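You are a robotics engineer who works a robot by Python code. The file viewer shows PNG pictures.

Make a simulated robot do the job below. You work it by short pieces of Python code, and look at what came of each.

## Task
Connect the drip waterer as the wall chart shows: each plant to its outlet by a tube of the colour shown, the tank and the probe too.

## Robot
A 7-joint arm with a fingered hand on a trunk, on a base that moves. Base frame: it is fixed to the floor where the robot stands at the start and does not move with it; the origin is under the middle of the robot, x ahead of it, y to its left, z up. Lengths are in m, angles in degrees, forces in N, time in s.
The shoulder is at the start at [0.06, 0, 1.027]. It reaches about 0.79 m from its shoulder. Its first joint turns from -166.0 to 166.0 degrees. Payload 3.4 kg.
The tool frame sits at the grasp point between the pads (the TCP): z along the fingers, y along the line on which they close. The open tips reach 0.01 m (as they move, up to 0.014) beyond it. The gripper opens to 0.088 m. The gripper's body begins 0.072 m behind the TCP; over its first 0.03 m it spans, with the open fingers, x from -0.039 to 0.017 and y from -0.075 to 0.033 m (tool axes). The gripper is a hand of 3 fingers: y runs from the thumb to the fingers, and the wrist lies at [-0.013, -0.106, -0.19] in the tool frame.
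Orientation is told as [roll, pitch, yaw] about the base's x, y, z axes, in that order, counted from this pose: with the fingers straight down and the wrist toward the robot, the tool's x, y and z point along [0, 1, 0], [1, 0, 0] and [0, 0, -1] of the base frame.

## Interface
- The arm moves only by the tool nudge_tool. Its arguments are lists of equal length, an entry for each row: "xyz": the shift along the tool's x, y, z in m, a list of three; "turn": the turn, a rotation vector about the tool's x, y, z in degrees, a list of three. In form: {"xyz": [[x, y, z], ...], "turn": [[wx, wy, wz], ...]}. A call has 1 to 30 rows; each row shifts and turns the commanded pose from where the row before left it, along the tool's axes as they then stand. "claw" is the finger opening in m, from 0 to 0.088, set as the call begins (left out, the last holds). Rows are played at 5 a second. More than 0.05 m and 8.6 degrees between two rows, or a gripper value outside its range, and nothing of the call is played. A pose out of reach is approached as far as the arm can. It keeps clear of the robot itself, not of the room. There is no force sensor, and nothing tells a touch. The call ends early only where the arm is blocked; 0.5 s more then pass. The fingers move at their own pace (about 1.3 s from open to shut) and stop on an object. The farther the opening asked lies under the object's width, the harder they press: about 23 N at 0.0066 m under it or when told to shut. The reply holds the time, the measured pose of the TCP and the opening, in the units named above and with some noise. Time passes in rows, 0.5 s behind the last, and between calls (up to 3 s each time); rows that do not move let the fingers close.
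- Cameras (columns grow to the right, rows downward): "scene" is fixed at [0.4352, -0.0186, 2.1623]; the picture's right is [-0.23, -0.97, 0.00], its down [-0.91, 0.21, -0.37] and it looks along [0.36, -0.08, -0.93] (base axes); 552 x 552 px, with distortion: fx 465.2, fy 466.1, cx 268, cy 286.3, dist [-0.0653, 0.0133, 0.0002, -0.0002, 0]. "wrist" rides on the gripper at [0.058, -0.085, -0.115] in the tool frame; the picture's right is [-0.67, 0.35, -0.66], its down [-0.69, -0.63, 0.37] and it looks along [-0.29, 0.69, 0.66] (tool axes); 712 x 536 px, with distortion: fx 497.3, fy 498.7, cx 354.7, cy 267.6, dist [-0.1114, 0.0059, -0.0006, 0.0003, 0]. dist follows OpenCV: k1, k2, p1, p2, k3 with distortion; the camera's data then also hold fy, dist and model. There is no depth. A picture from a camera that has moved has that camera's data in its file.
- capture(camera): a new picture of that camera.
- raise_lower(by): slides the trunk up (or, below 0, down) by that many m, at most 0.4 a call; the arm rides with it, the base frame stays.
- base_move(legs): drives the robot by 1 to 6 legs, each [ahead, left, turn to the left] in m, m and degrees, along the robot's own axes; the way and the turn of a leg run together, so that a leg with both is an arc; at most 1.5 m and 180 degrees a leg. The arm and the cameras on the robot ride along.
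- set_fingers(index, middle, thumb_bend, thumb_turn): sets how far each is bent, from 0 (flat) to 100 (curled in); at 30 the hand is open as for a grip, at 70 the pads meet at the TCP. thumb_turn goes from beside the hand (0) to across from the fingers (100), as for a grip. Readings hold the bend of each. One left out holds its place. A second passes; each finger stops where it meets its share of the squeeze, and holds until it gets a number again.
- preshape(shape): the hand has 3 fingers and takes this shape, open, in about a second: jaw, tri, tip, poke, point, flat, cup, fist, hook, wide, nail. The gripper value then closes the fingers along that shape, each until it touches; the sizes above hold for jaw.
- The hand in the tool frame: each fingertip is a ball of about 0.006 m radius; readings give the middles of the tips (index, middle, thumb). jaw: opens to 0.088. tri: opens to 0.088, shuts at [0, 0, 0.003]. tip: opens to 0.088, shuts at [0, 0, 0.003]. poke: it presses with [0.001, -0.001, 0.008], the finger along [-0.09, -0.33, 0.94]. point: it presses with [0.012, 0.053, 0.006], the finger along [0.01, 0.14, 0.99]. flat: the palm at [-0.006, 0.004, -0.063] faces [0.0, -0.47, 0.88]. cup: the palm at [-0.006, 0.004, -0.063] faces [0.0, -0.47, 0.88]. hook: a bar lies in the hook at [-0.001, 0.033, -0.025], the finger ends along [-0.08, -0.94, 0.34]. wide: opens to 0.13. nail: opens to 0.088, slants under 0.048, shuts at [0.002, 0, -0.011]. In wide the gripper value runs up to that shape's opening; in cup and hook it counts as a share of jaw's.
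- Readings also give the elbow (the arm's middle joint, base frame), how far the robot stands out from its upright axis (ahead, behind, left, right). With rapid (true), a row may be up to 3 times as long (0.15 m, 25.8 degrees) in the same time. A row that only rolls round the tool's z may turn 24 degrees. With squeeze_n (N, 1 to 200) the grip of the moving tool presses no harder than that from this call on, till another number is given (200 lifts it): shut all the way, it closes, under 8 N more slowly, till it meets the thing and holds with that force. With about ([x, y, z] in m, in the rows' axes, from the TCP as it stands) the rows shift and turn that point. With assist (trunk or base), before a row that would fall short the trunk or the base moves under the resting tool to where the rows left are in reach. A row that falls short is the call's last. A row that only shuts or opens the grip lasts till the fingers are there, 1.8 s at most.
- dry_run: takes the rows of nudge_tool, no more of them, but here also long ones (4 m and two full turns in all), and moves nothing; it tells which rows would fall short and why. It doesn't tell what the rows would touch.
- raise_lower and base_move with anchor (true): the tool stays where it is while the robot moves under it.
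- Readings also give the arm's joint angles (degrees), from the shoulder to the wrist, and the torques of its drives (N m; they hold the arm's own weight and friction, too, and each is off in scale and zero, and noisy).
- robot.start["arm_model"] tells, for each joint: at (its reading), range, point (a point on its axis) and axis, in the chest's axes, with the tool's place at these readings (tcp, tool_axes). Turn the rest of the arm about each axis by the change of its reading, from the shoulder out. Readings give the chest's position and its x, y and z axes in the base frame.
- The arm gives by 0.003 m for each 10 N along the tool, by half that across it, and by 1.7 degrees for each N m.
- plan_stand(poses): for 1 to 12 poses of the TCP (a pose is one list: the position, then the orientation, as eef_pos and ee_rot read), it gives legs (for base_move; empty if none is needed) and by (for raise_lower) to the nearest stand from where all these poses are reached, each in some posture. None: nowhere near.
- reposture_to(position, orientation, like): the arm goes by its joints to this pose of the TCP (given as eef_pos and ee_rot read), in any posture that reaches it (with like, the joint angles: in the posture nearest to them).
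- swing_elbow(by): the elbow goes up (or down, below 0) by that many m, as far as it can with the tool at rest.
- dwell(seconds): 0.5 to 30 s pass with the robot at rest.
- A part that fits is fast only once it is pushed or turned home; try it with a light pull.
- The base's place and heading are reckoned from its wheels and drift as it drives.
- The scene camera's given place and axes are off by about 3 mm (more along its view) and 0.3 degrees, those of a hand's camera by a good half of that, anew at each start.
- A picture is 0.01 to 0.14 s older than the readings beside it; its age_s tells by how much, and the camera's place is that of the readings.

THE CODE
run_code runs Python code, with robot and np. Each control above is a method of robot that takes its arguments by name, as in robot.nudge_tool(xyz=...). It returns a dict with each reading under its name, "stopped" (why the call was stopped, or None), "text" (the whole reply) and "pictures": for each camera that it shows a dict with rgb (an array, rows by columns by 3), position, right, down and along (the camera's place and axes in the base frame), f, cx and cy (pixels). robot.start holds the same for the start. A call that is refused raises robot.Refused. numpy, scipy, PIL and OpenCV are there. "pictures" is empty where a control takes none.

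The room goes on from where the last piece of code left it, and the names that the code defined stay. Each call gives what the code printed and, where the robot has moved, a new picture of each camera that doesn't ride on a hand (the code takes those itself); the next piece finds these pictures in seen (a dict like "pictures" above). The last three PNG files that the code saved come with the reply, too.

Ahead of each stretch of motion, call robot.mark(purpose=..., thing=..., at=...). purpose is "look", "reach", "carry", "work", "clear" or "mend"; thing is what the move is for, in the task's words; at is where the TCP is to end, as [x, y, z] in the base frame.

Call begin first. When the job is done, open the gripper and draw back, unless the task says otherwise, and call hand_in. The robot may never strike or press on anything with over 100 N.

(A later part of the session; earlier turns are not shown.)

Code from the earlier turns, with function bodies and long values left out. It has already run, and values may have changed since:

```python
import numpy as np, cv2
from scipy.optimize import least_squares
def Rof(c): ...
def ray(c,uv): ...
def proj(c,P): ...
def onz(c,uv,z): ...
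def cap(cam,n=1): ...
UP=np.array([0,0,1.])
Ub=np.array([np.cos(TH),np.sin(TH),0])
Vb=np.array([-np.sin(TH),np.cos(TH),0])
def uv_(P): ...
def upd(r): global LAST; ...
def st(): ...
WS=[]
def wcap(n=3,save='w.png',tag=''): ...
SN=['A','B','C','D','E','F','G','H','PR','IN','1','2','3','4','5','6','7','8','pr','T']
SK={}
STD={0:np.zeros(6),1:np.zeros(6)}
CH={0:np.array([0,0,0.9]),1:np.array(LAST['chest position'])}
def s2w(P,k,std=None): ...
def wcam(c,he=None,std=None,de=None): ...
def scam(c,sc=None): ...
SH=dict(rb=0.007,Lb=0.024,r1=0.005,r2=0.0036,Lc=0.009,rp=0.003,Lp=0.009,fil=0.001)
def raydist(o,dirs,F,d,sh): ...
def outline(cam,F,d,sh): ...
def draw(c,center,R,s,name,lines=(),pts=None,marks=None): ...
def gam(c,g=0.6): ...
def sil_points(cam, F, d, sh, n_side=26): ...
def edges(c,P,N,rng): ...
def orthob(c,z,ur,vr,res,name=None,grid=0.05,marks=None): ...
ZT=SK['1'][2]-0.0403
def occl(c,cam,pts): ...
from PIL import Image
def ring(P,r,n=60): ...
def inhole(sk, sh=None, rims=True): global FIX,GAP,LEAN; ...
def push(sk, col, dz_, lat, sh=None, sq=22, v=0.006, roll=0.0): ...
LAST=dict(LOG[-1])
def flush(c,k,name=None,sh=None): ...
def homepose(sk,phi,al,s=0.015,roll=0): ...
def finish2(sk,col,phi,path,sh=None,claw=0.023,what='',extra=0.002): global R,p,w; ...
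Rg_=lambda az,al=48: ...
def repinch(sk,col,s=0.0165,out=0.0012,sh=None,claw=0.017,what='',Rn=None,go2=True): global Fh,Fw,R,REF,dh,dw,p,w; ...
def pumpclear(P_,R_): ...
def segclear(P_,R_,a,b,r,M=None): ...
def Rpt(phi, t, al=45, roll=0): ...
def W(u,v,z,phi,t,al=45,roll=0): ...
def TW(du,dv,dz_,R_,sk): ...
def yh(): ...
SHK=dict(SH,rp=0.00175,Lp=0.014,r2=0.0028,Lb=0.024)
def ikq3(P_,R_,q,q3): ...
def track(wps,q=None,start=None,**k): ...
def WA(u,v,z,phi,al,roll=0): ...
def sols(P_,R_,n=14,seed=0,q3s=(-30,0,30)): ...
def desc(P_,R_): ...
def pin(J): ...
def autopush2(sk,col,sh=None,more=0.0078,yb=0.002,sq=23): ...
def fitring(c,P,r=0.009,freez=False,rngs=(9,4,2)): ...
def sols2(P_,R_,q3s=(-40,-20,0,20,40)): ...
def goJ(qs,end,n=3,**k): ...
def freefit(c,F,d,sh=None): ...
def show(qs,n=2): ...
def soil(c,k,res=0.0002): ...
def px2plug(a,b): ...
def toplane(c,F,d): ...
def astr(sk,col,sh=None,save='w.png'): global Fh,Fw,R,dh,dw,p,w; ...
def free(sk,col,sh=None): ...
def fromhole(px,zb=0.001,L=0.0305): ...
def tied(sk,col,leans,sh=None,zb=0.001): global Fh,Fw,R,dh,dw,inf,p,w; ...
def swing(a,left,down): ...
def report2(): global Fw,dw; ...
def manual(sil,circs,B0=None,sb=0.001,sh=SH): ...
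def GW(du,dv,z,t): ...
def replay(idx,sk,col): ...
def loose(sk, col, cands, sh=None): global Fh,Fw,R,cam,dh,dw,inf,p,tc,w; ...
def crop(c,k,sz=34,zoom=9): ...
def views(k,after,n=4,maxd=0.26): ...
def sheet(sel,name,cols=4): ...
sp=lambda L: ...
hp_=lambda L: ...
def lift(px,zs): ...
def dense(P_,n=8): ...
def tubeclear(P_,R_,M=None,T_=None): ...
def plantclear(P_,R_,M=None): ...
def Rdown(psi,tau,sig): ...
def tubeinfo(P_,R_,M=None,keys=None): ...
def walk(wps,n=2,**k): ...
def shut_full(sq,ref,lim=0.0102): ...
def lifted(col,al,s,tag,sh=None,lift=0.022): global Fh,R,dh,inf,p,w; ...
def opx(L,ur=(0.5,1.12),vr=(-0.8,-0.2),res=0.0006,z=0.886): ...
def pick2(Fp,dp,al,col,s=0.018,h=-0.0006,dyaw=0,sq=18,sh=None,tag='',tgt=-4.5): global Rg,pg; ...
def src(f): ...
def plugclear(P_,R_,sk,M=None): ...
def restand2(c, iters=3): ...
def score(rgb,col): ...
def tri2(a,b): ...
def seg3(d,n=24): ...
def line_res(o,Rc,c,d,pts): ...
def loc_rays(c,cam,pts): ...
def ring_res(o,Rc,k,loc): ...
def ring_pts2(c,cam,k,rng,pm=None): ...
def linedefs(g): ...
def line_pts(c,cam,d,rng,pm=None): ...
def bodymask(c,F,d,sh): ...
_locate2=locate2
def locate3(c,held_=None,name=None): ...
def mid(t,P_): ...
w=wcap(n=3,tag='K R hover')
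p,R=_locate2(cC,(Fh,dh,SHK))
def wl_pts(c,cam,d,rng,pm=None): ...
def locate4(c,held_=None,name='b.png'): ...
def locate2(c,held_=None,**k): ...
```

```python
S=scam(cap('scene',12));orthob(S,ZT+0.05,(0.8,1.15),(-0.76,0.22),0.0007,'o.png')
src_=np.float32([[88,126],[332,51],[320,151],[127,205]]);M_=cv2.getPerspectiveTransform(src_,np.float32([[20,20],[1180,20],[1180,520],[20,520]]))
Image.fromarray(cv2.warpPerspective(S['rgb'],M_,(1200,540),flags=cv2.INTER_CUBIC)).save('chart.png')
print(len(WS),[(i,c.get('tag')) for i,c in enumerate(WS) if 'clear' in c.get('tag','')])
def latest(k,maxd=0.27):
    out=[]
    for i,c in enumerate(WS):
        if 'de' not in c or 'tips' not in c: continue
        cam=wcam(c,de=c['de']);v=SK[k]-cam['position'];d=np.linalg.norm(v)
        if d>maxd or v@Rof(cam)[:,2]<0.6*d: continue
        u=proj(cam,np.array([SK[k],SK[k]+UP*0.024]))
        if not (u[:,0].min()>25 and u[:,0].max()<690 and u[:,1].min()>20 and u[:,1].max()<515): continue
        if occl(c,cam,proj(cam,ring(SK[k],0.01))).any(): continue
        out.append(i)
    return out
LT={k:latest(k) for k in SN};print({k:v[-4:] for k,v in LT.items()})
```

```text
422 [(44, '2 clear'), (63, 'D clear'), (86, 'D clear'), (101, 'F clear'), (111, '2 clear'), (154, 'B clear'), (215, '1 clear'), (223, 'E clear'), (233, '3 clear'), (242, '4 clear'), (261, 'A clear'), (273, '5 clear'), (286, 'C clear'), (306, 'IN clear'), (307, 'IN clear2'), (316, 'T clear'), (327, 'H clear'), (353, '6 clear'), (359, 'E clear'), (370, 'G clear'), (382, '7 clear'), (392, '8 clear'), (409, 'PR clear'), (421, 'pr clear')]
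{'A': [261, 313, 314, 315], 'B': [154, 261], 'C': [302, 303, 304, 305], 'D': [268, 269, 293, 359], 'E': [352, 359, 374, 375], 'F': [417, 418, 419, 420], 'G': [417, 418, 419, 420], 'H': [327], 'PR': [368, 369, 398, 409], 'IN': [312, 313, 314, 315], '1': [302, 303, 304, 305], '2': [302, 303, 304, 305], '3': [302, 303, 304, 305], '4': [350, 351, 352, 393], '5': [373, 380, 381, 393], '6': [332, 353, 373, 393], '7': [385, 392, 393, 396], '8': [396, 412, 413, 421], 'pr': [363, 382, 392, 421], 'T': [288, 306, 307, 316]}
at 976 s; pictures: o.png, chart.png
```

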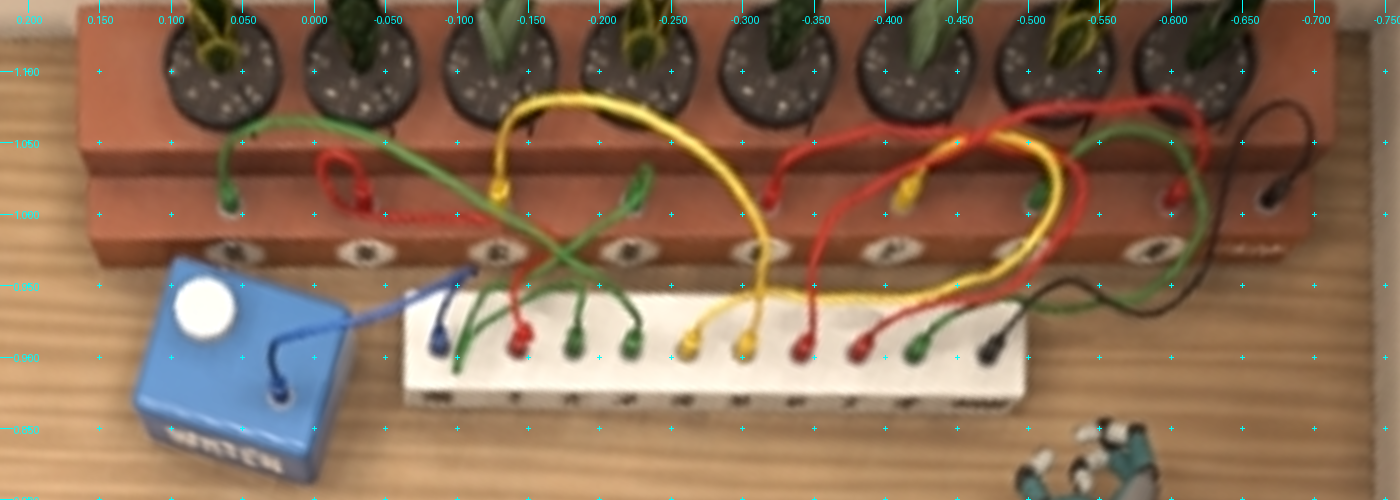

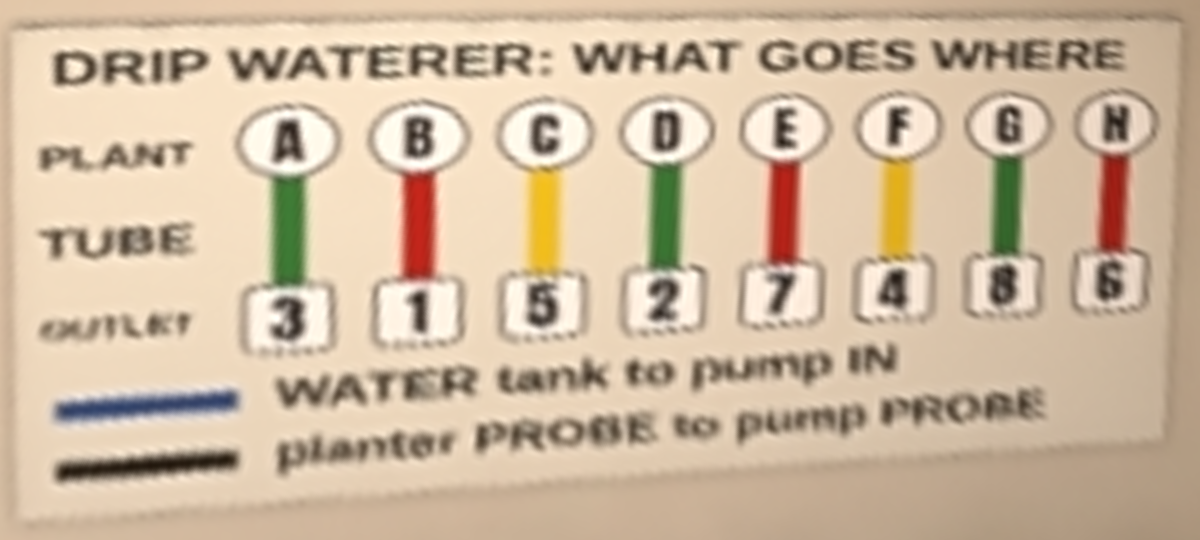

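```python
sel=[('A',315),('B',261),('C',305),('D',359),('E',375),('F',420),('G',420),('H',421),('PR',409),('T',316),('IN',315),('1',305),('2',305),('3',393),('4',393),('5',393),('6',393),('7',396),('8',421),('pr',421)]
for k,i in sel:
    try: flush(WS[i],k,sh=SHK if k in('PR','pr') else SH)
    except Exception as e: print(k,i,'fail')
sheet(sel,'sheet.png',5)
s0=robot.start['pictures']['scene']['rgb'];a=np.vstack([s0[150:360,80:400],S['rgb'][150:360,80:400]]);Image.fromarray(a).resize((1120,1470),Image.BICUBIC).save('cmp.png')
```

```text
A ring off [-0.3 -0.1] r 9.0 40 | gap -0.3 tilt [0.3 0.6] 94 0.27
B ring off [0.8 0.2] r 9.0 14 | gap 0.0 tilt [0. 0.] 22 0.23
C ring off [0.1 0.2] r 8.7 28 | gap -0.2 tilt [-1.  -1.1] 82 0.24
D ring off [0.2 0. ] r 9.0 19 | gap 0.1 tilt [0.7 0.3] 56 0.14
E ring off [-0.  0.] r 9.0 39 | gap -0.1 tilt [ 0.2 -0.2] 88 0.17
F ring off [-0.1  0.2] r 9.0 37 | gap 0.1 tilt [-0.1  1.8] 77 0.19
G ring off [-0.   0.6] r 8.5 24 | gap 0.0 tilt [0.3 0.7] 71 0.28
H ring off [ 1.7 -0.4] r 9.2 25 | gap -0.8 tilt [-0.  -0.3] 96 0.26
PR ring off [ 0.  -0.7] r 9.0 39 | gap -0.1 tilt [0.3 0.6] 78 0.15
T ring off [-0.9 -0.1] r 9.0 40 | gap -0.2 tilt [ 0.3 -0.4] 91 0.21
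IN ring off [ 0.4 -0.7] r 9.0 16 | gap -1.0 tilt [-0.3 -0.3] 36 0.49
1 ring off [-0.2  0.1] r 9.1 22 | gap 1.7 tilt [0.5 0. ] 27 0.62
2 ring off [-0.1 -0.7] r 9.3 29 | gap -0.1 tilt [-0.5 -0. ] 21 0.63
3 ring off [-0.  0.] r 9.0 39 | gap -0.3 tilt [-0.5 -0. ] 74 0.22
4 ring off [0. 0.] r 9.0 39 | gap -0.2 tilt [0.3 1.3] 78 0.2
5 ring off [ 0. -0.] r 9.0 40 | gap -0.4 tilt [ 0.  -0.7] 72 0.21
6 ring off [0. 0.] r 8.9 39 | gap 0.2 tilt [0.7 0.8] 74 0.26
7 ring off [-0.1  0.1] r 8.9 37 | gap -0.1 tilt [0.9 0.5] 53 0.14
8 ring off [-0.1 -0. ] r 9.0 40 | gap -0.2 tilt [ 0.2 -0.2] 73 0.21
pr ring off [0.1 0. ] r 8.9 40 | gap -0.1 tilt [-0.  -0.8] 77 0.18
at 976 s; pictures: sheet.png, cmp.png
```

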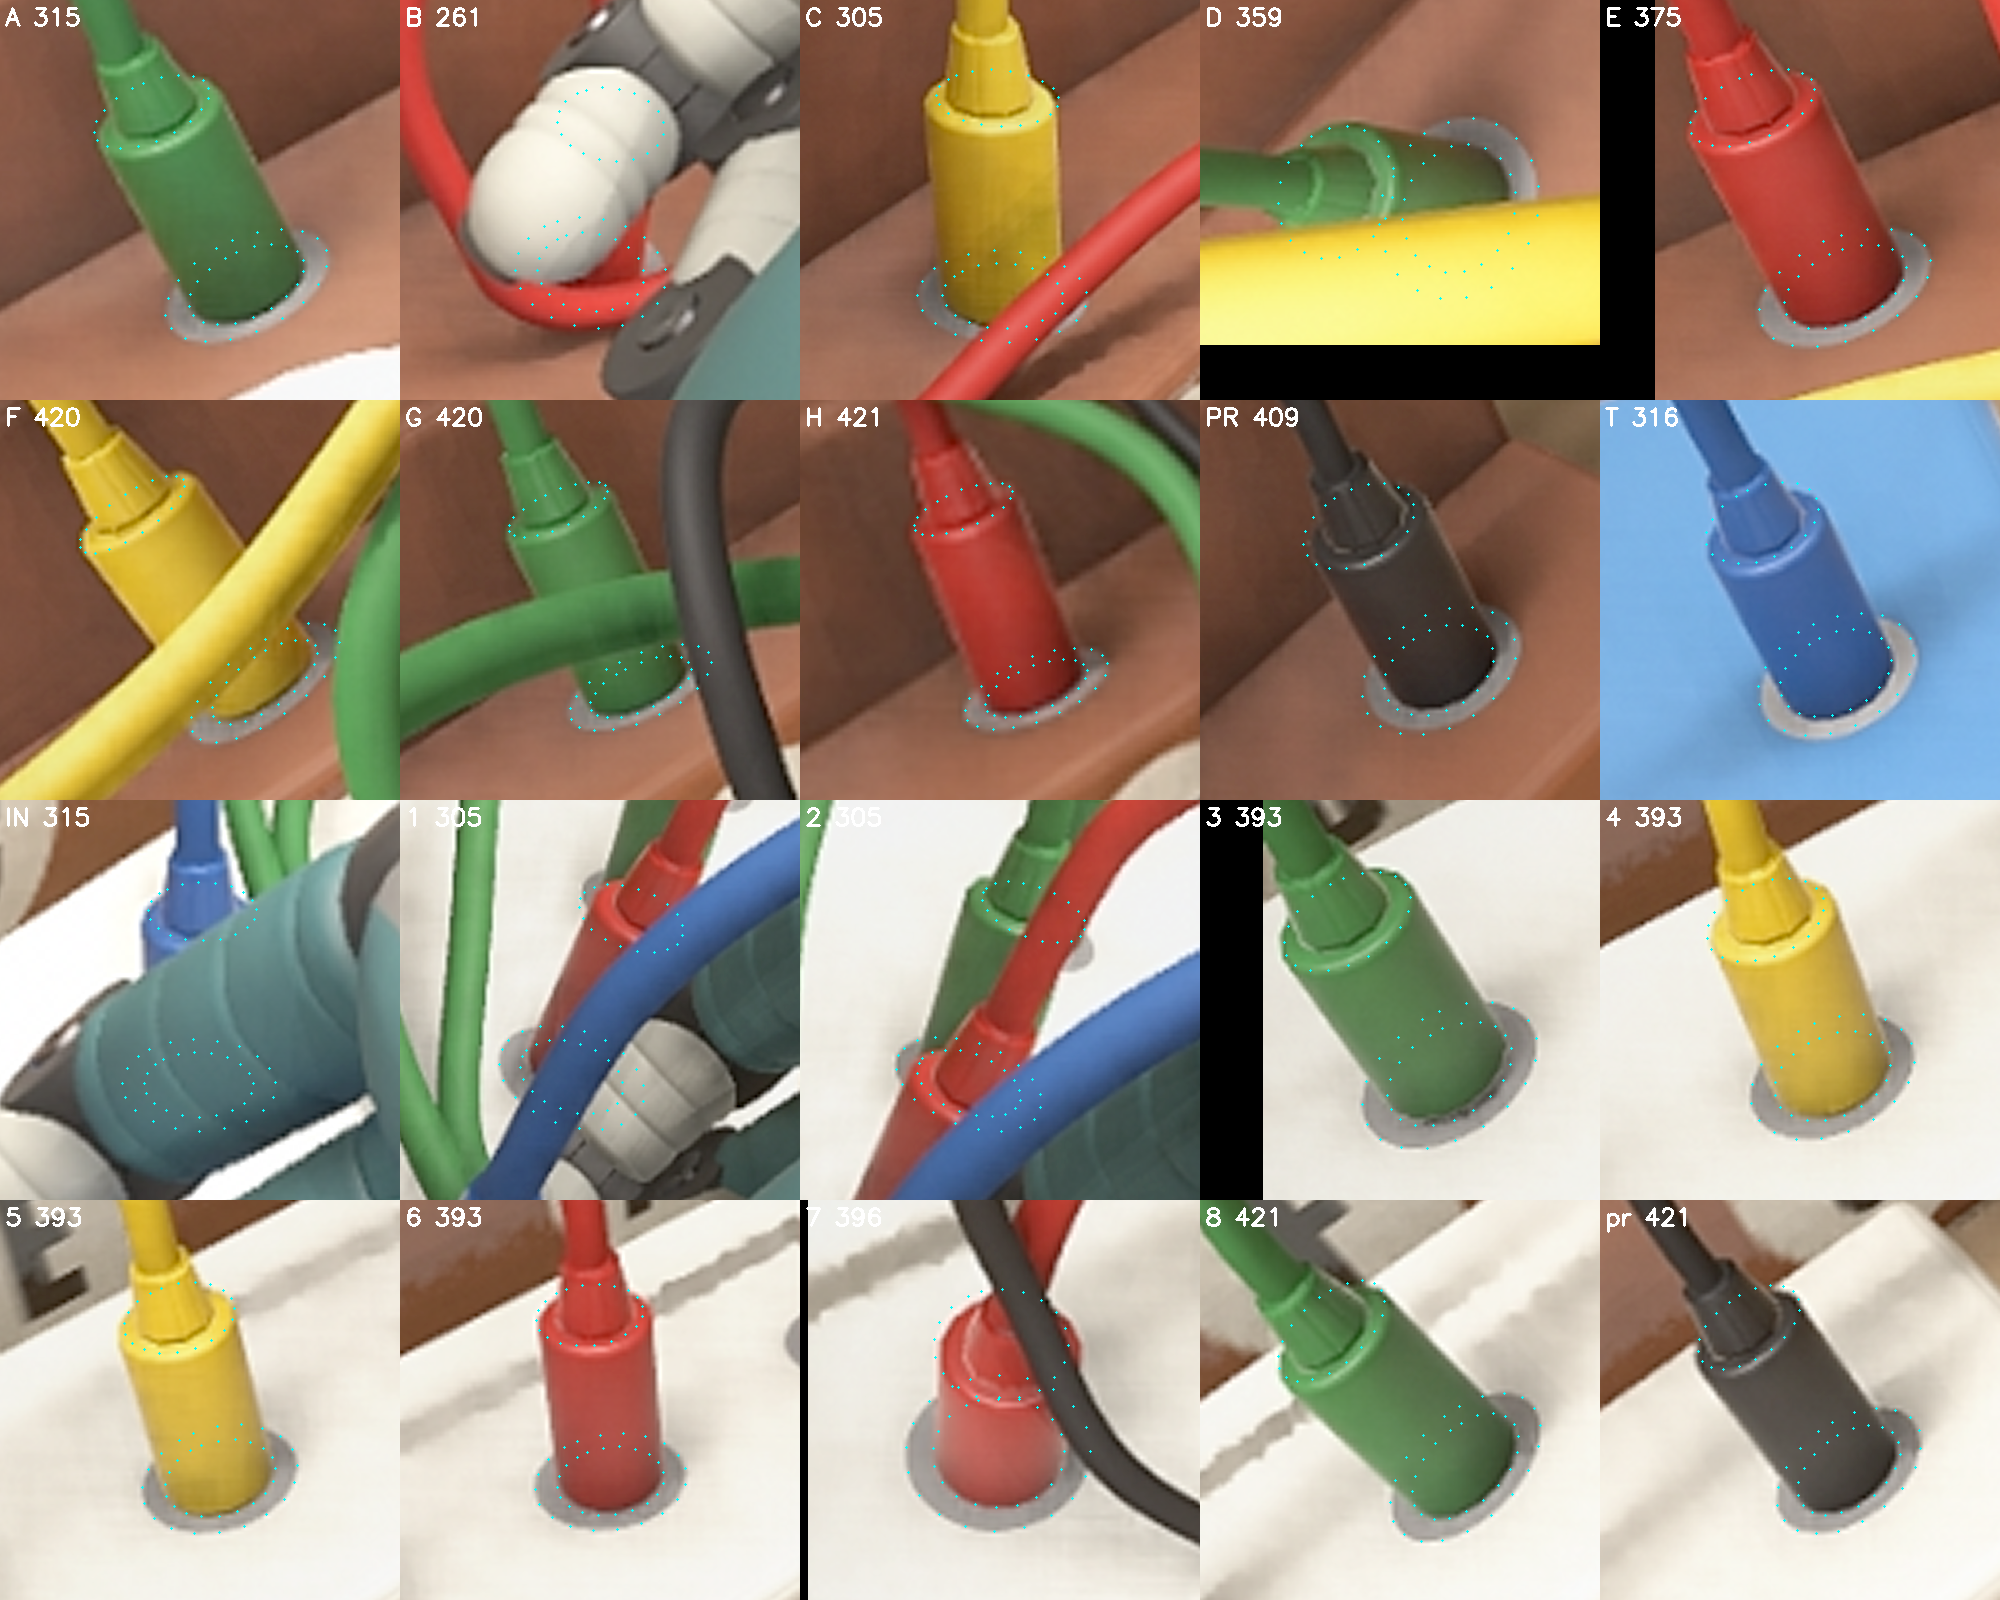

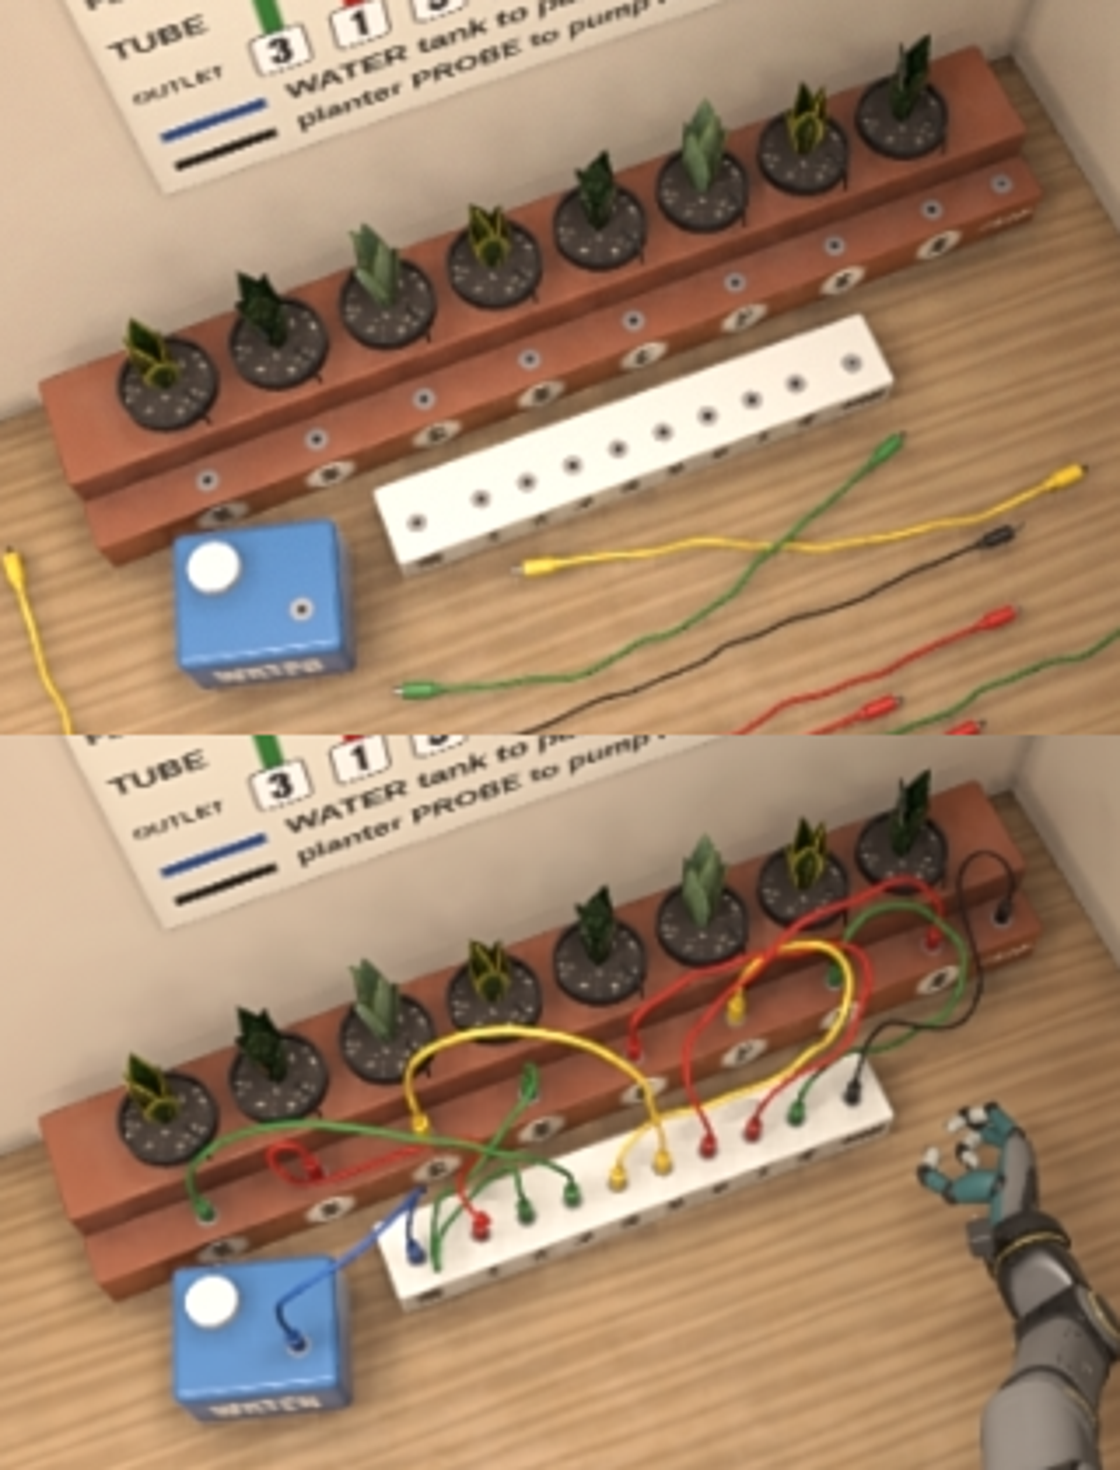

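```python
def inview(k,after):
    out=[]
    for i,c in enumerate(WS):
        if i<after or 'de' not in c or 'tips' not in c: continue
        cam=wcam(c,de=c['de']);v=SK[k]-cam['position'];d=np.linalg.norm(v)
        if d>0.33 or v@Rof(cam)[:,2]<0.6*d: continue
        u=proj(cam,np.array([SK[k],SK[k]+UP*0.024]))
        if u[:,0].min()>20 and u[:,0].max()<690 and u[:,1].min()>15 and u[:,1].max()<520 and not occl(c,cam,u).any(): out.append(i)
    return out
V={k:inview(k,a) for k,a in (('B',154),('D',86),('IN',306),('1',215),('2',111))};print(V)
sel=[]
for k,v in V.items():
    pick=sorted(set([v[int(round(t*(len(v)-1)))] for t in (0,0.45,0.7,0.85,1)]));pick=pick+[pick[-1]]*(5-len(pick));sel+=[(k,i) for i in pick]
for k,i in dict.fromkeys(sel):
    try: print(i,end=' ');flush(WS[i],k)
    except Exception as e: print(k,i,'fail')
sheet(sel,'sheet.png',5)
```

```text
{'B': [154, 261, 310, 311, 312, 313, 314, 315], 'D': [86, 87, 88, 101, 105, 106, 107, 108, 109, 110, 111, 117, 118, 120, 126, 127, 128, 129, 130, 131, 132, 133, 134, 135, 136, 137, 138, 139, 140, 141, 142, 143, 144, 145, 146, 147, 148, 149, 150, 151, 152, 153, 157, 158, 159, 160, 161, 162, 163, 164, 165, 167, 168, 170, 171, 172, 173, 174, 175, 176, 177, 178, 179, 180, 181, 183, 184, 185, 186, 187, 188, 189, 190, 191, 192, 193, 194, 195, 197, 199, 200, 202, 203, 205, 206, 207, 208, 209, 210, 211, 212, 213, 214, 215, 216, 226, 227, 228, 229, 230, 231, 232, 233, 237, 238, 239, 240, 241, 242, 243, 266, 268, 269, 270, 272, 291, 292, 293, 294, 299, 300, 301, 302, 303, 304, 305, 359], 'IN': [306, 307, 310, 311, 312, 313, 314, 315, 316], '1': [215, 216, 289, 290, 291, 292, 299, 300, 301, 302, 303, 304, 305, 306, 307, 313, 314, 315], '2': [111, 130, 131, 132, 133, 134, 135, 136, 137, 138, 139, 140, 141, 142, 143, 144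, 145, 146, 147, 148, 149, 150, 151, 152, 153, 155, 157, 158, 159, 160, 161, 162, 163, 164, 165, 167, 168, 170, 171, 172, 173, 174, 175, 176, 177, 178, 179, 180, 181, 183, 184, 185, 186, 187, 188, 189, 190, 191, 192, 193, 194, 199, 200, 202, 203, 205, 206, 209, 210, 211, 212, 213, 214, 215, 216, 226, 233, 239, 240, 241, 289, 290, 291, 292, 299, 300, 301, 302, 303, 304, 305]}
154 B ring off [-0.1  0.1] r 9.0 39 | gap 0.6 tilt [ 0.7 -0.3] 86 0.2
311 B ring off [-0.9 -0.2] r 9.1 13 | gap 0.7 tilt [-0.7 -1.3] 75 0.18
313 B ring off [-2.   0.3] r 8.3 22 | gap 0.5 tilt [-0.7 -1.2] 61 0.2
314 B ring off [-2.7  0.3] r 8.0 26 | gap -1.2 tilt [-0.7 -1.1] 68 0.34
315 B ring off [-2.4  0.2] r 8.1 20 | gap 0.0 tilt [-0.7 -1.2] 59 0.26
86 D ring off [-0.1  0. ] r 9.0 39 | gap 0.1 tilt [0.1 0.9] 35 0.46
174 D ring off [-0.1  0. ] r 9.0 40 | gap 0.4 tilt [0.  0.1] 65 0.2
210 D ring off [-0.1  0.1] r 9.0 25 | gap 0.2 tilt [0.6 0.5] 81 0.14
241 D ring off [-0.2 -0.1] r 8.9 39 | gap 0.3 tilt [0.3 0.7] 85 0.26
359 D ring off [0.2 0. ] r 9.0 19 | gap 0.1 tilt [0.7 0.3] 56 0.14
306 IN ring off [-0.3 -0.2] r 8.9 40 | gap -0.3 tilt [-0.5 -0.5] 81 0.16
312 IN ring off [-0.4  0.6] r 9.0 14 | gap -0.8 tilt [ 0.1 -0.1] 30 0.44
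314 IN ring off [ 0.5 -0.4] r 9.0 18 | gap -0.5 tilt [-0.2 -0.2] 39 0.22
315 IN ring off [ 0.4 -0.7] r 9.0 16 | gap -1.0 tilt [-0.3 -0.3] 36 0.49
316 IN ring off [-0.9  0.3] r 8.9 37 | gap -0.2 tilt [-0.9 -1.5] 86 0.17
215 1 ring off [ 0. -0.] r 9.0 40 | gap 0.6 tilt [-1.3 -1.2] 71 0.24
301 1 ring off [ 0.2 -0.5] r 8.8 17 | gap -0.4 tilt [-0.2  0. ] 19 0.41
305 1 ring off [-0.2  0.1] r 9.1 22 | gap 1.7 tilt [0.5 0. ] 27 0.62
307 1 ring off [-0.3 -0.4] r 8.9 40 | gap 1.0 tilt [1.1 0.4] 36 0.41
315 1 ring off [-1.4  3.2] r 9.0 6 | gap 0.9 tilt [0.1 0. ] 10 0.57
111 2 ring off [-0. -0.] r 9.0 39 | gap -0.4 tilt [-0.2 -1.1] 74 0.2
173 2 ring off [0.1 0.1] r 8.9 19 | gap -1.2 tilt [-0.6  0.1] 19 0.46
202 2 ring off [ 0.1 -0.1] r 9.0 23 | gap 0.5 tilt [-0.1 -0. ] 26 0.36
233 2 ring off [-0. -0.] r 8.9 40 | gap -0.2 tilt [-0.5  0.9] 69 0.24
305 2 ring off [-0.1 -0.7] r 9.3 29 | gap -0.1 tilt [-0.5 -0. ] 21 0.63
at 976 s; pictures: sheet.png
```

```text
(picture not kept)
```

```python
def ringoff(c,cam,k):
    P=SK[k];a=np.linspace(0,2*np.pi,72,endpoint=False);E2=np.c_[np.cos(a),np.sin(a),0*a];tov=cam['position']-P;tov[2]=0;tov/=np.linalg.norm(tov);m=E2@tov>-0.15;off=np.zeros(2)
    for it in range(2):
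        Pq=proj(cam,P+np.r_[off,0]+E2[m]*0.009);N=proj(cam,P+np.r_[off,0]+E2[m]*0.010)-Pq;T=np.gradient(Pq,axis=0);n_=np.c_[T[:,1],-T[:,0]];n_/=np.linalg.norm(n_,axis=1)[:,None];n_*=np.sign((n_*N).sum(1))[:,None]
        E_,b,ok=edges(c,Pq,n_,2.0);X=onz(cam,E_[ok],P[2])[:,:2]-P[:2]
        off=least_squares(lambda x:(np.linalg.norm(X-x,axis=1)-0.009)/0.00015,off,loss='soft_l1',x_scale=1e-3).x
    return np.r_[off,0]
def multi(k,idx,sh=SH,tilt0=(0,0)):
    cs=[WS[i] for i in idx];cams=[wcam(c,de=c['de']) for c in cs];offs=[ringoff(c,cm,k) for c,cm in zip(cs,cams)];x=np.r_[0,0,0.0003,np.radians(tilt0)]
    def un(x):
        d=-UP+Ub*x[3]+Vb*x[4];d/=np.linalg.norm(d);return SK[k]+Ub*x[0]+Vb*x[1]+UP*x[2],d
    for rng in (4,3,2,1.5):
        F,d=un(x);ob=[]
        for c,cm,of in zip(cs,cams,offs):
            P,N=sil_points(cm,F+of,d,sh);E_,b,ok=edges(c,P,N,rng);ok&=~occl(c,cm,P)&(b>5);ob.append(ray(cm,E_[ok]))
        def fn(x):
            F,d=un(x);q=F+d*0.004-SK[k];out=[q[:2]/0.0003]
            for cm,of,dr in zip(cams,offs,ob):
                v,t,sa=raydist(cm['position'],dr,F+of,d,sh);r=v/t*497/0.3;out.append(np.sign(r)*np.sqrt(2.25*np.log1p((r/1.5)**2))*0.5)
            return np.concatenate(out)
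        o=least_squares(fn,x,x_scale=[1e-3]*3+[.02]*2);x=o.x
    print(k,idx,'off',(x[:2]*1e3).round(1),'gap %.2f +- %.2f'%(x[2]*1e3,1e3*np.sqrt(np.linalg.inv(o.jac.T@o.jac)[2,2])),'tilt',np.degrees(x[3:]).round(1));return un(x),cams,offs
(F,d),cams,offs=multi('1',[215,216,306,307],tilt0=(3,3))
draw(gam(WS[307],0.9),proj(cams[3],F-d*0.012),36,11,'a.png',outline(cams[3],F+offs[3],d,SH));draw(gam(WS[215],0.9),proj(cams[0],F-d*0.012),44,9,'b.png',outline(cams[0],F+offs[0],d,SH))
multi('1',[215]);multi('1',[306,307],tilt0=(3,3));multi('2',[111,233]);multi('2',[215,306,307]);multi('IN',[306,316]);multi('B',[154]);multi('B',[154,311,313]);multi('D',[174,241]);multi('7',[382,392,393]);multi('6',[353,382,393]);multi('E',[359,375,393]);multi('H',[327,409,392]);multi('E',[223]);multi('E',[352])
```

```text
1 [215, 216, 306, 307] off [-0.4  1. ] gap 2.42 +- 0.17 tilt [ 7.4 -5.4]
1 [215] off [ 0.4 -0.1] gap 0.43 +- 0.37 tilt [-0.6 -2.2]
1 [306, 307] off [-0.4 -0.1] gap 1.43 +- 0.34 tilt [ 5.5 -2.7]
2 [111, 233] off [ 0.4 -0.2] gap -1.18 +- 0.12 tilt [-4.6 -0.1]
2 [215, 306, 307] off [ 0.4 -0.6] gap -0.49 +- 0.15 tilt [-4.9  5.9]
IN [306, 316] off [ 0.1 -0. ] gap -0.10 +- 0.14 tilt [ 1.2 -3.4]
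B [154] off [ 0.1 -0.1] gap 0.67 +- 0.52 tilt [ 1.6 -1.5]
B [154, 311, 313] off [0. 0.] gap 0.90 +- 0.15 tilt [ 2.  -1.9]
D [174, 241] off [-0.1 -0.1] gap 0.39 +- 0.06 tilt [1.2 0.5]
7 [382, 392, 393] off [ 0.4 -0.3] gap -0.59 +- 0.09 tilt [3.6 0.5]
6 [353, 382, 393] off [0.1 0.2] gap 0.45 +- 0.12 tilt [ 5.  -0.9]
E [359, 375, 393] off [ 0.2 -0. ] gap -0.16 +- 0.09 tilt [ 1.5 -0.4]
H [327, 409, 392] off [ 0.  -0.3] gap -0.23 +- 0.12 tilt [ 2.8 -0.3]
E [223] off [0.  0.2] gap 1.55 +- 0.40 tilt [ 2.3 -4. ]
E [352] off [ 0.3 -0.3] gap -0.89 +- 0.30 tilt [-4.3  3.2]
at 976 s; pictures: a.png, b.png
```

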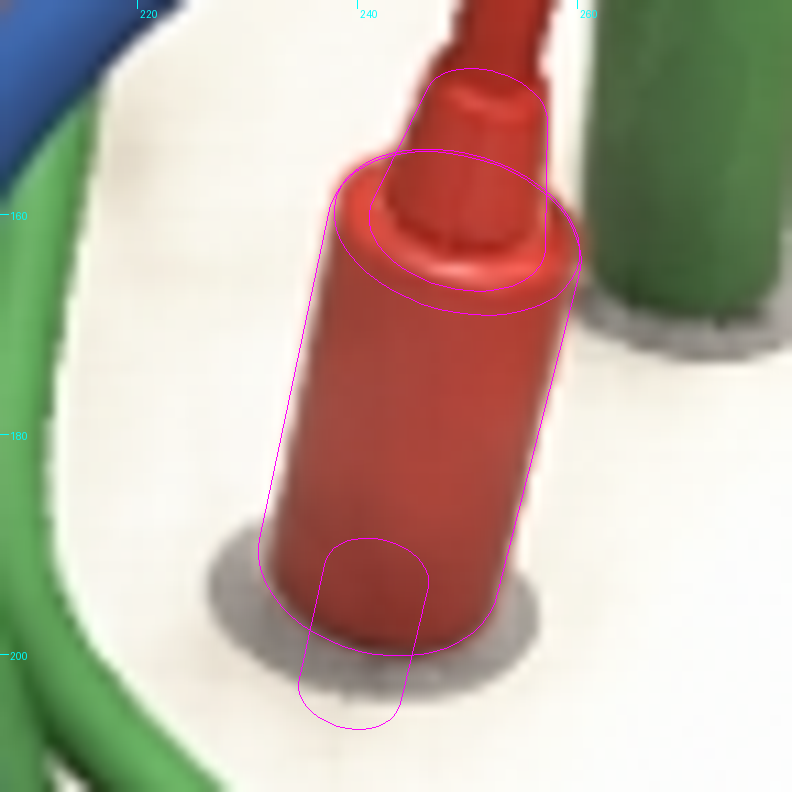

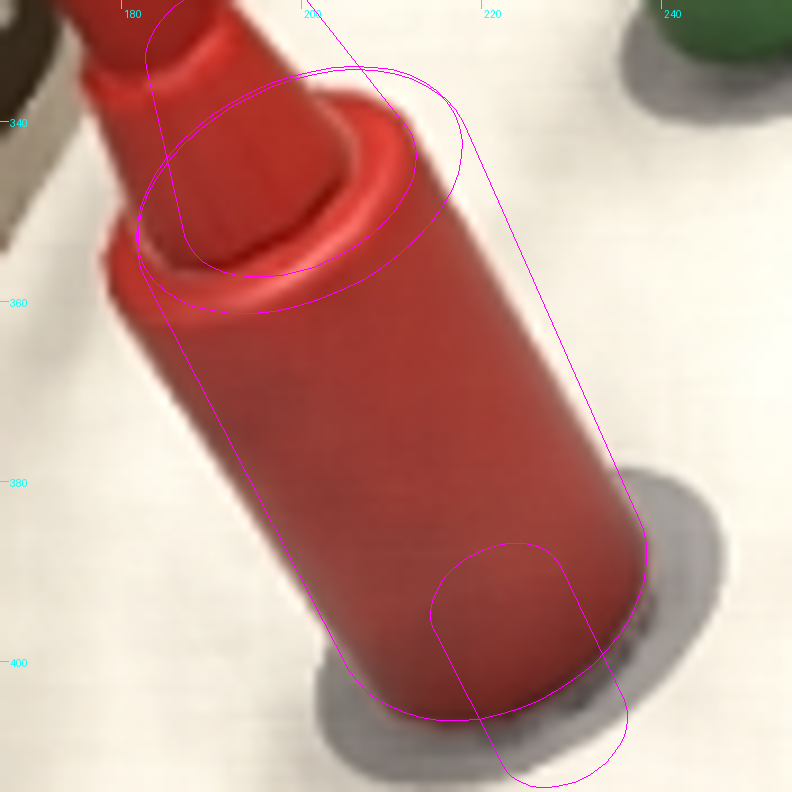

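```python
import linecache
ks=[k for k in linecache.cache if k.startswith('code')];print(len(ks),ks[:3],ks[-3:])
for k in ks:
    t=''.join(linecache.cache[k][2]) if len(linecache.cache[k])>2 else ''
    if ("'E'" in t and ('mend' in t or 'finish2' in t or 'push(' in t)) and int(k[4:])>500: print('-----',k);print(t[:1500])
print([(i,WS[i].get('tag'),uv_(WS[i]['p']).round(3).tolist(),np.round(WS[i]['q']).astype(int).tolist()) for i in range(353,361)])
```

```text
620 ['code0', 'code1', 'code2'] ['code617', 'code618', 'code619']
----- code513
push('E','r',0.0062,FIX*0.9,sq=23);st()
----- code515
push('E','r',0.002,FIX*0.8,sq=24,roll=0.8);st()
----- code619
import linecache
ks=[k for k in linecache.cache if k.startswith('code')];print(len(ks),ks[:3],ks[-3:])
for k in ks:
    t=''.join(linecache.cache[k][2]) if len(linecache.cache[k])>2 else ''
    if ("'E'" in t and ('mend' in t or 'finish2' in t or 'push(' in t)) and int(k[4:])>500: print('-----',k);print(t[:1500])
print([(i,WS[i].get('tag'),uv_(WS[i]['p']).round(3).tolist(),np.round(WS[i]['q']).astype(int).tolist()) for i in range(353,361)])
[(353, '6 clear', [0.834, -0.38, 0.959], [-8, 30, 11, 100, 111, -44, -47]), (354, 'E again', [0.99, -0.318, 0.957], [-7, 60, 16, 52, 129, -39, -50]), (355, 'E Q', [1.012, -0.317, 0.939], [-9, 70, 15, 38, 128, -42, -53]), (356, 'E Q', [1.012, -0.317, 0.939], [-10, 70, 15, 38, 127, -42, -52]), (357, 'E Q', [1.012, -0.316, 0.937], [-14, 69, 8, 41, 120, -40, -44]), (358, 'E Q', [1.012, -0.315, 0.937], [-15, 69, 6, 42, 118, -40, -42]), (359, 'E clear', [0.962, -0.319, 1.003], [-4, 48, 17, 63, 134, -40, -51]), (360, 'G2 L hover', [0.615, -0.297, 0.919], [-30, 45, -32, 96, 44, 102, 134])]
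at 976 s; pictures: none, as the robot has not moved
```

```python
for i in (223,354): flush(WS[i],'E')
P1_,R1_=homepose('1',29,45,s=0.017)
robot.mark(purpose='reach',thing='red plug in outlet 1, to check it and press it fully home',at=list(map(float,P1_)))
upd(robot.base_move(legs=[[-0.006,0.315,0]]));print(LAST['robot x, y, heading'],uv_(LAST['chest position']))
STD[8]=STD[7].copy();STD[8][:3]=s2w(np.array(LAST['chest position']),7)-np.array(LAST['chest position']);CH[8]=np.array(LAST['chest position']);STAND=8;st()
w=wcap(n=4,tag='stand 8')
cam=wcam(w);draw(gam(w,0.9),np.array([200,380]),180,3,'a.png',[proj(cam,ring(SK[k],0.009)) for k in ('1','2','3','4','C','D')])
```

```text
E ring off [ 0. -0.] r 9.0 39 | gap -0.1 tilt [-1.4 -1.3] 79 0.18
E ring off [0.2 0. ] r 9.0 30 | gap 1.0 tilt [1.5 0.2] 78 0.22
[0.2661, -0.0798, 9.5] [ 0.2481 -0.1236  1.0863]
t 978.3 uvz [ 0.8247 -0.186   0.9697] rpy [63.5, -0.4, -49.9] gap 0.018 q [-37.2, 40.0, -51.1, 126.7, -10.5, -45.4, 109.8] elb [ 0.4713 -0.0347  1.2705]
   tips [[0.0019, 0.0153, -0.0101], [-0.0078, -0.0033, -0.0398], [0.0015, -0.0151, -0.0125]] bend [71.0, 93.0, 50.0, 100.0] tq [0.75, -8.49, -3.51, -2.62, 0.35, -0.44, -0.04]
at 978 s; pictures: scene, w.png, a.png
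```

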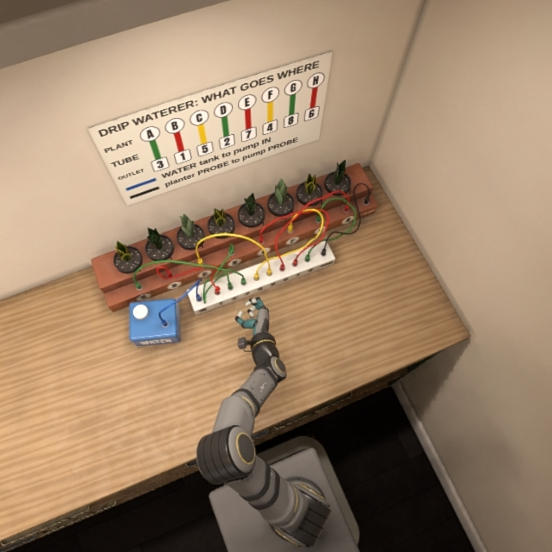

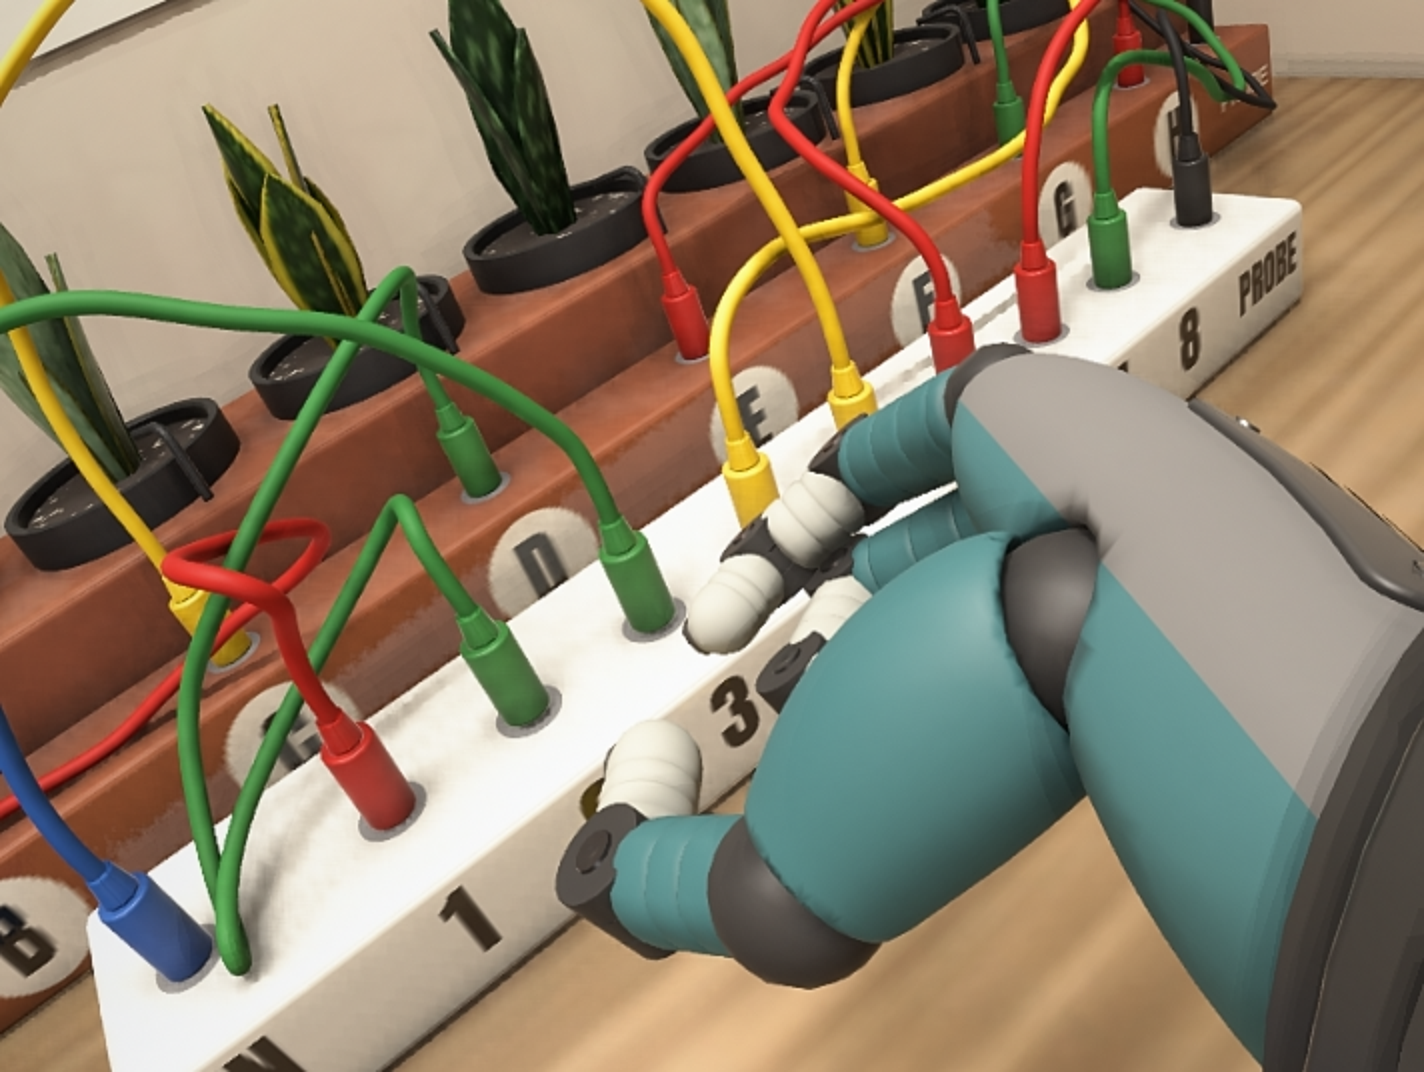

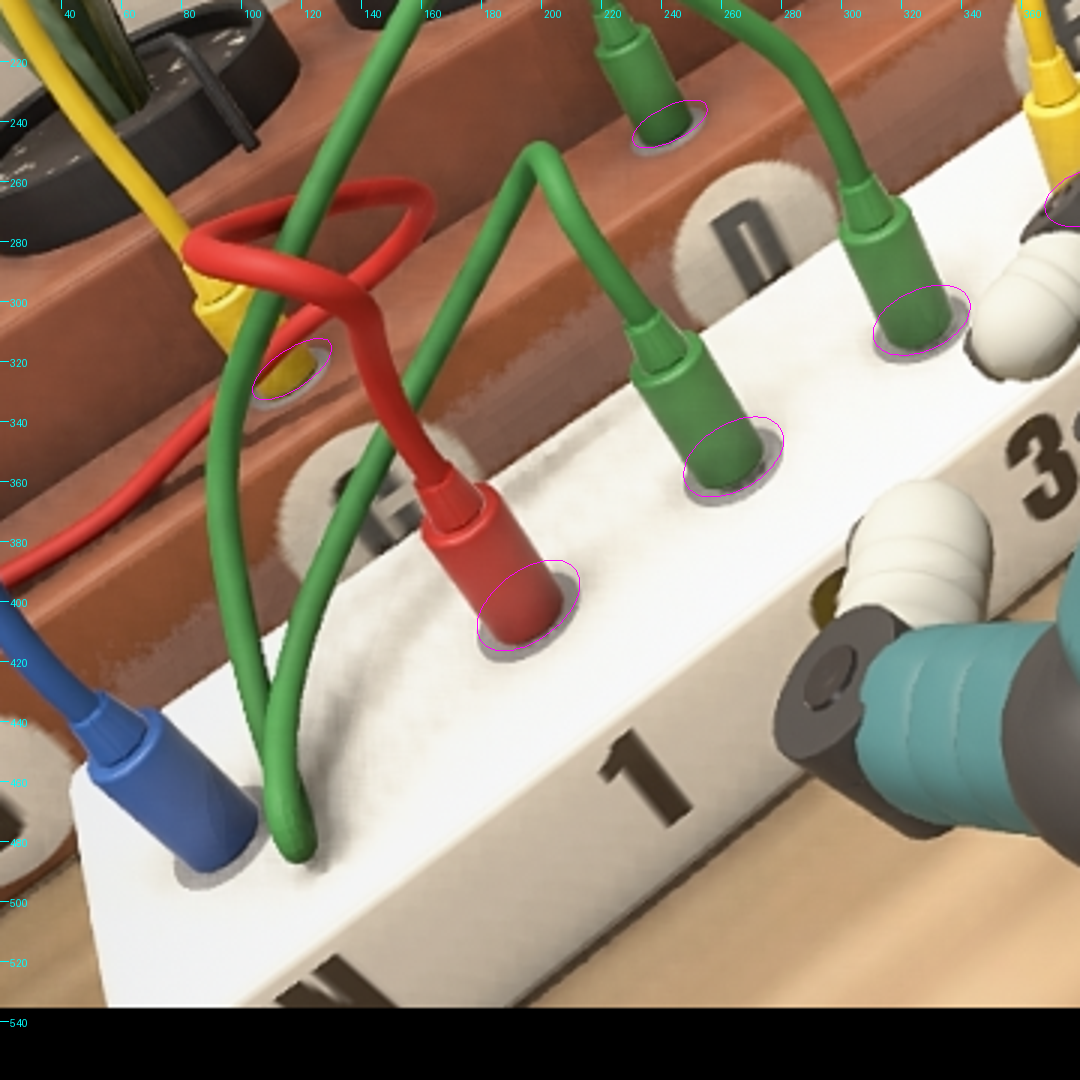

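```python
locate2=_locate2
STD[8][2]+=0.0008;restand2(w);print((w['de']*1e3).round(1))
for k in ['IN','1','2','3','C','D','E','7','8']:
    try: flush(w,k)
    except Exception as e: print(k,'fail')
n8=len(WS)-1
multi('1',[n8],tilt0=(2,2));(F,d),cams,offs=multi('1',[306,307,n8],tilt0=(3,0));multi('2',[233,n8]);multi('IN',[316,n8])
draw(gam(w,0.9),proj(cams[-1],F-d*0.012),40,10,'a.png',outline(cams[-1],F+offs[-1],d,SH))
sheet([(k,n8) for k in ('IN','1','2','3','C','D')],'sheet.png',3)
```

```text
de [ 1.1 -0.8  0.2  1.3 -0.  -1.3] STD [ 0.1 -1.7  0.8 -0.  -0.   4.3] {'1': 33, '2': 37} 0
de [ 0.1  0.1  0.2  1.7  0.3 -1.5] STD [ 0.2 -1.1  0.8 -0.  -0.   3.3] {'IN': 27, '1': 34, '2': 37} 0
de [-0.1  0.2  0.3  1.3  0.2 -1. ] STD [ 0.  -0.6  0.8 -0.  -0.   2.6] {'IN': 25, '1': 33, '2': 35} 0
[ 0.   0.1  0.2  0.3 -0.  -0.2]
IN ring off [ 0.1 -0.1] r 9.1 28 | gap 0.1 tilt [ 0.3 -0.8] 91 0.2
1 ring off [-0.  0.] r 8.9 40 | gap 0.2 tilt [0.2 1.7] 65 0.14
2 ring off [ 0.1 -0. ] r 8.9 39 | gap -0.3 tilt [-0.1 -0.7] 63 0.18
3 ring off [0.2 0. ] r 8.9 38 | gap -0.1 tilt [0.  0.2] 74 0.32
C ring off [-0.  0.] r 9.0 22 | gap -0.1 tilt [ 0.1 -0.7] 65 0.18
D ring off [-0.2  0.1] r 8.9 24 | gap 0.3 tilt [0.3 0.4] 100 0.2
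E ring off [ 3.3 -0. ] r 9.0 18 | gap -1.3 tilt [0.9 1.5] 87 0.2
7 ring off [0.3 0.1] r 8.9 29 | gap 0.0 tilt [1.3 1.1] 79 0.22
8 ring off [ 0.9 -0.4] r 9.0 30 | gap -0.6 tilt [0.3 0.2] 93 0.22
1 [422] off [-0.2 -0.2] gap 0.95 +- 0.32 tilt [6.6 2.3]
1 [306, 307, 422] off [-0.2 -0.3] gap 0.72 +- 0.08 tilt [4.2 1.6]
2 [233, 422] off [ 0.6 -0.2] gap -1.58 +- 0.14 tilt [-7.4 -0.8]
IN [316, 422] off [0.1 0.1] gap -0.24 +- 0.10 tilt [-1.5 -1.4]
at 978 s; pictures: a.png, sheet.png
```

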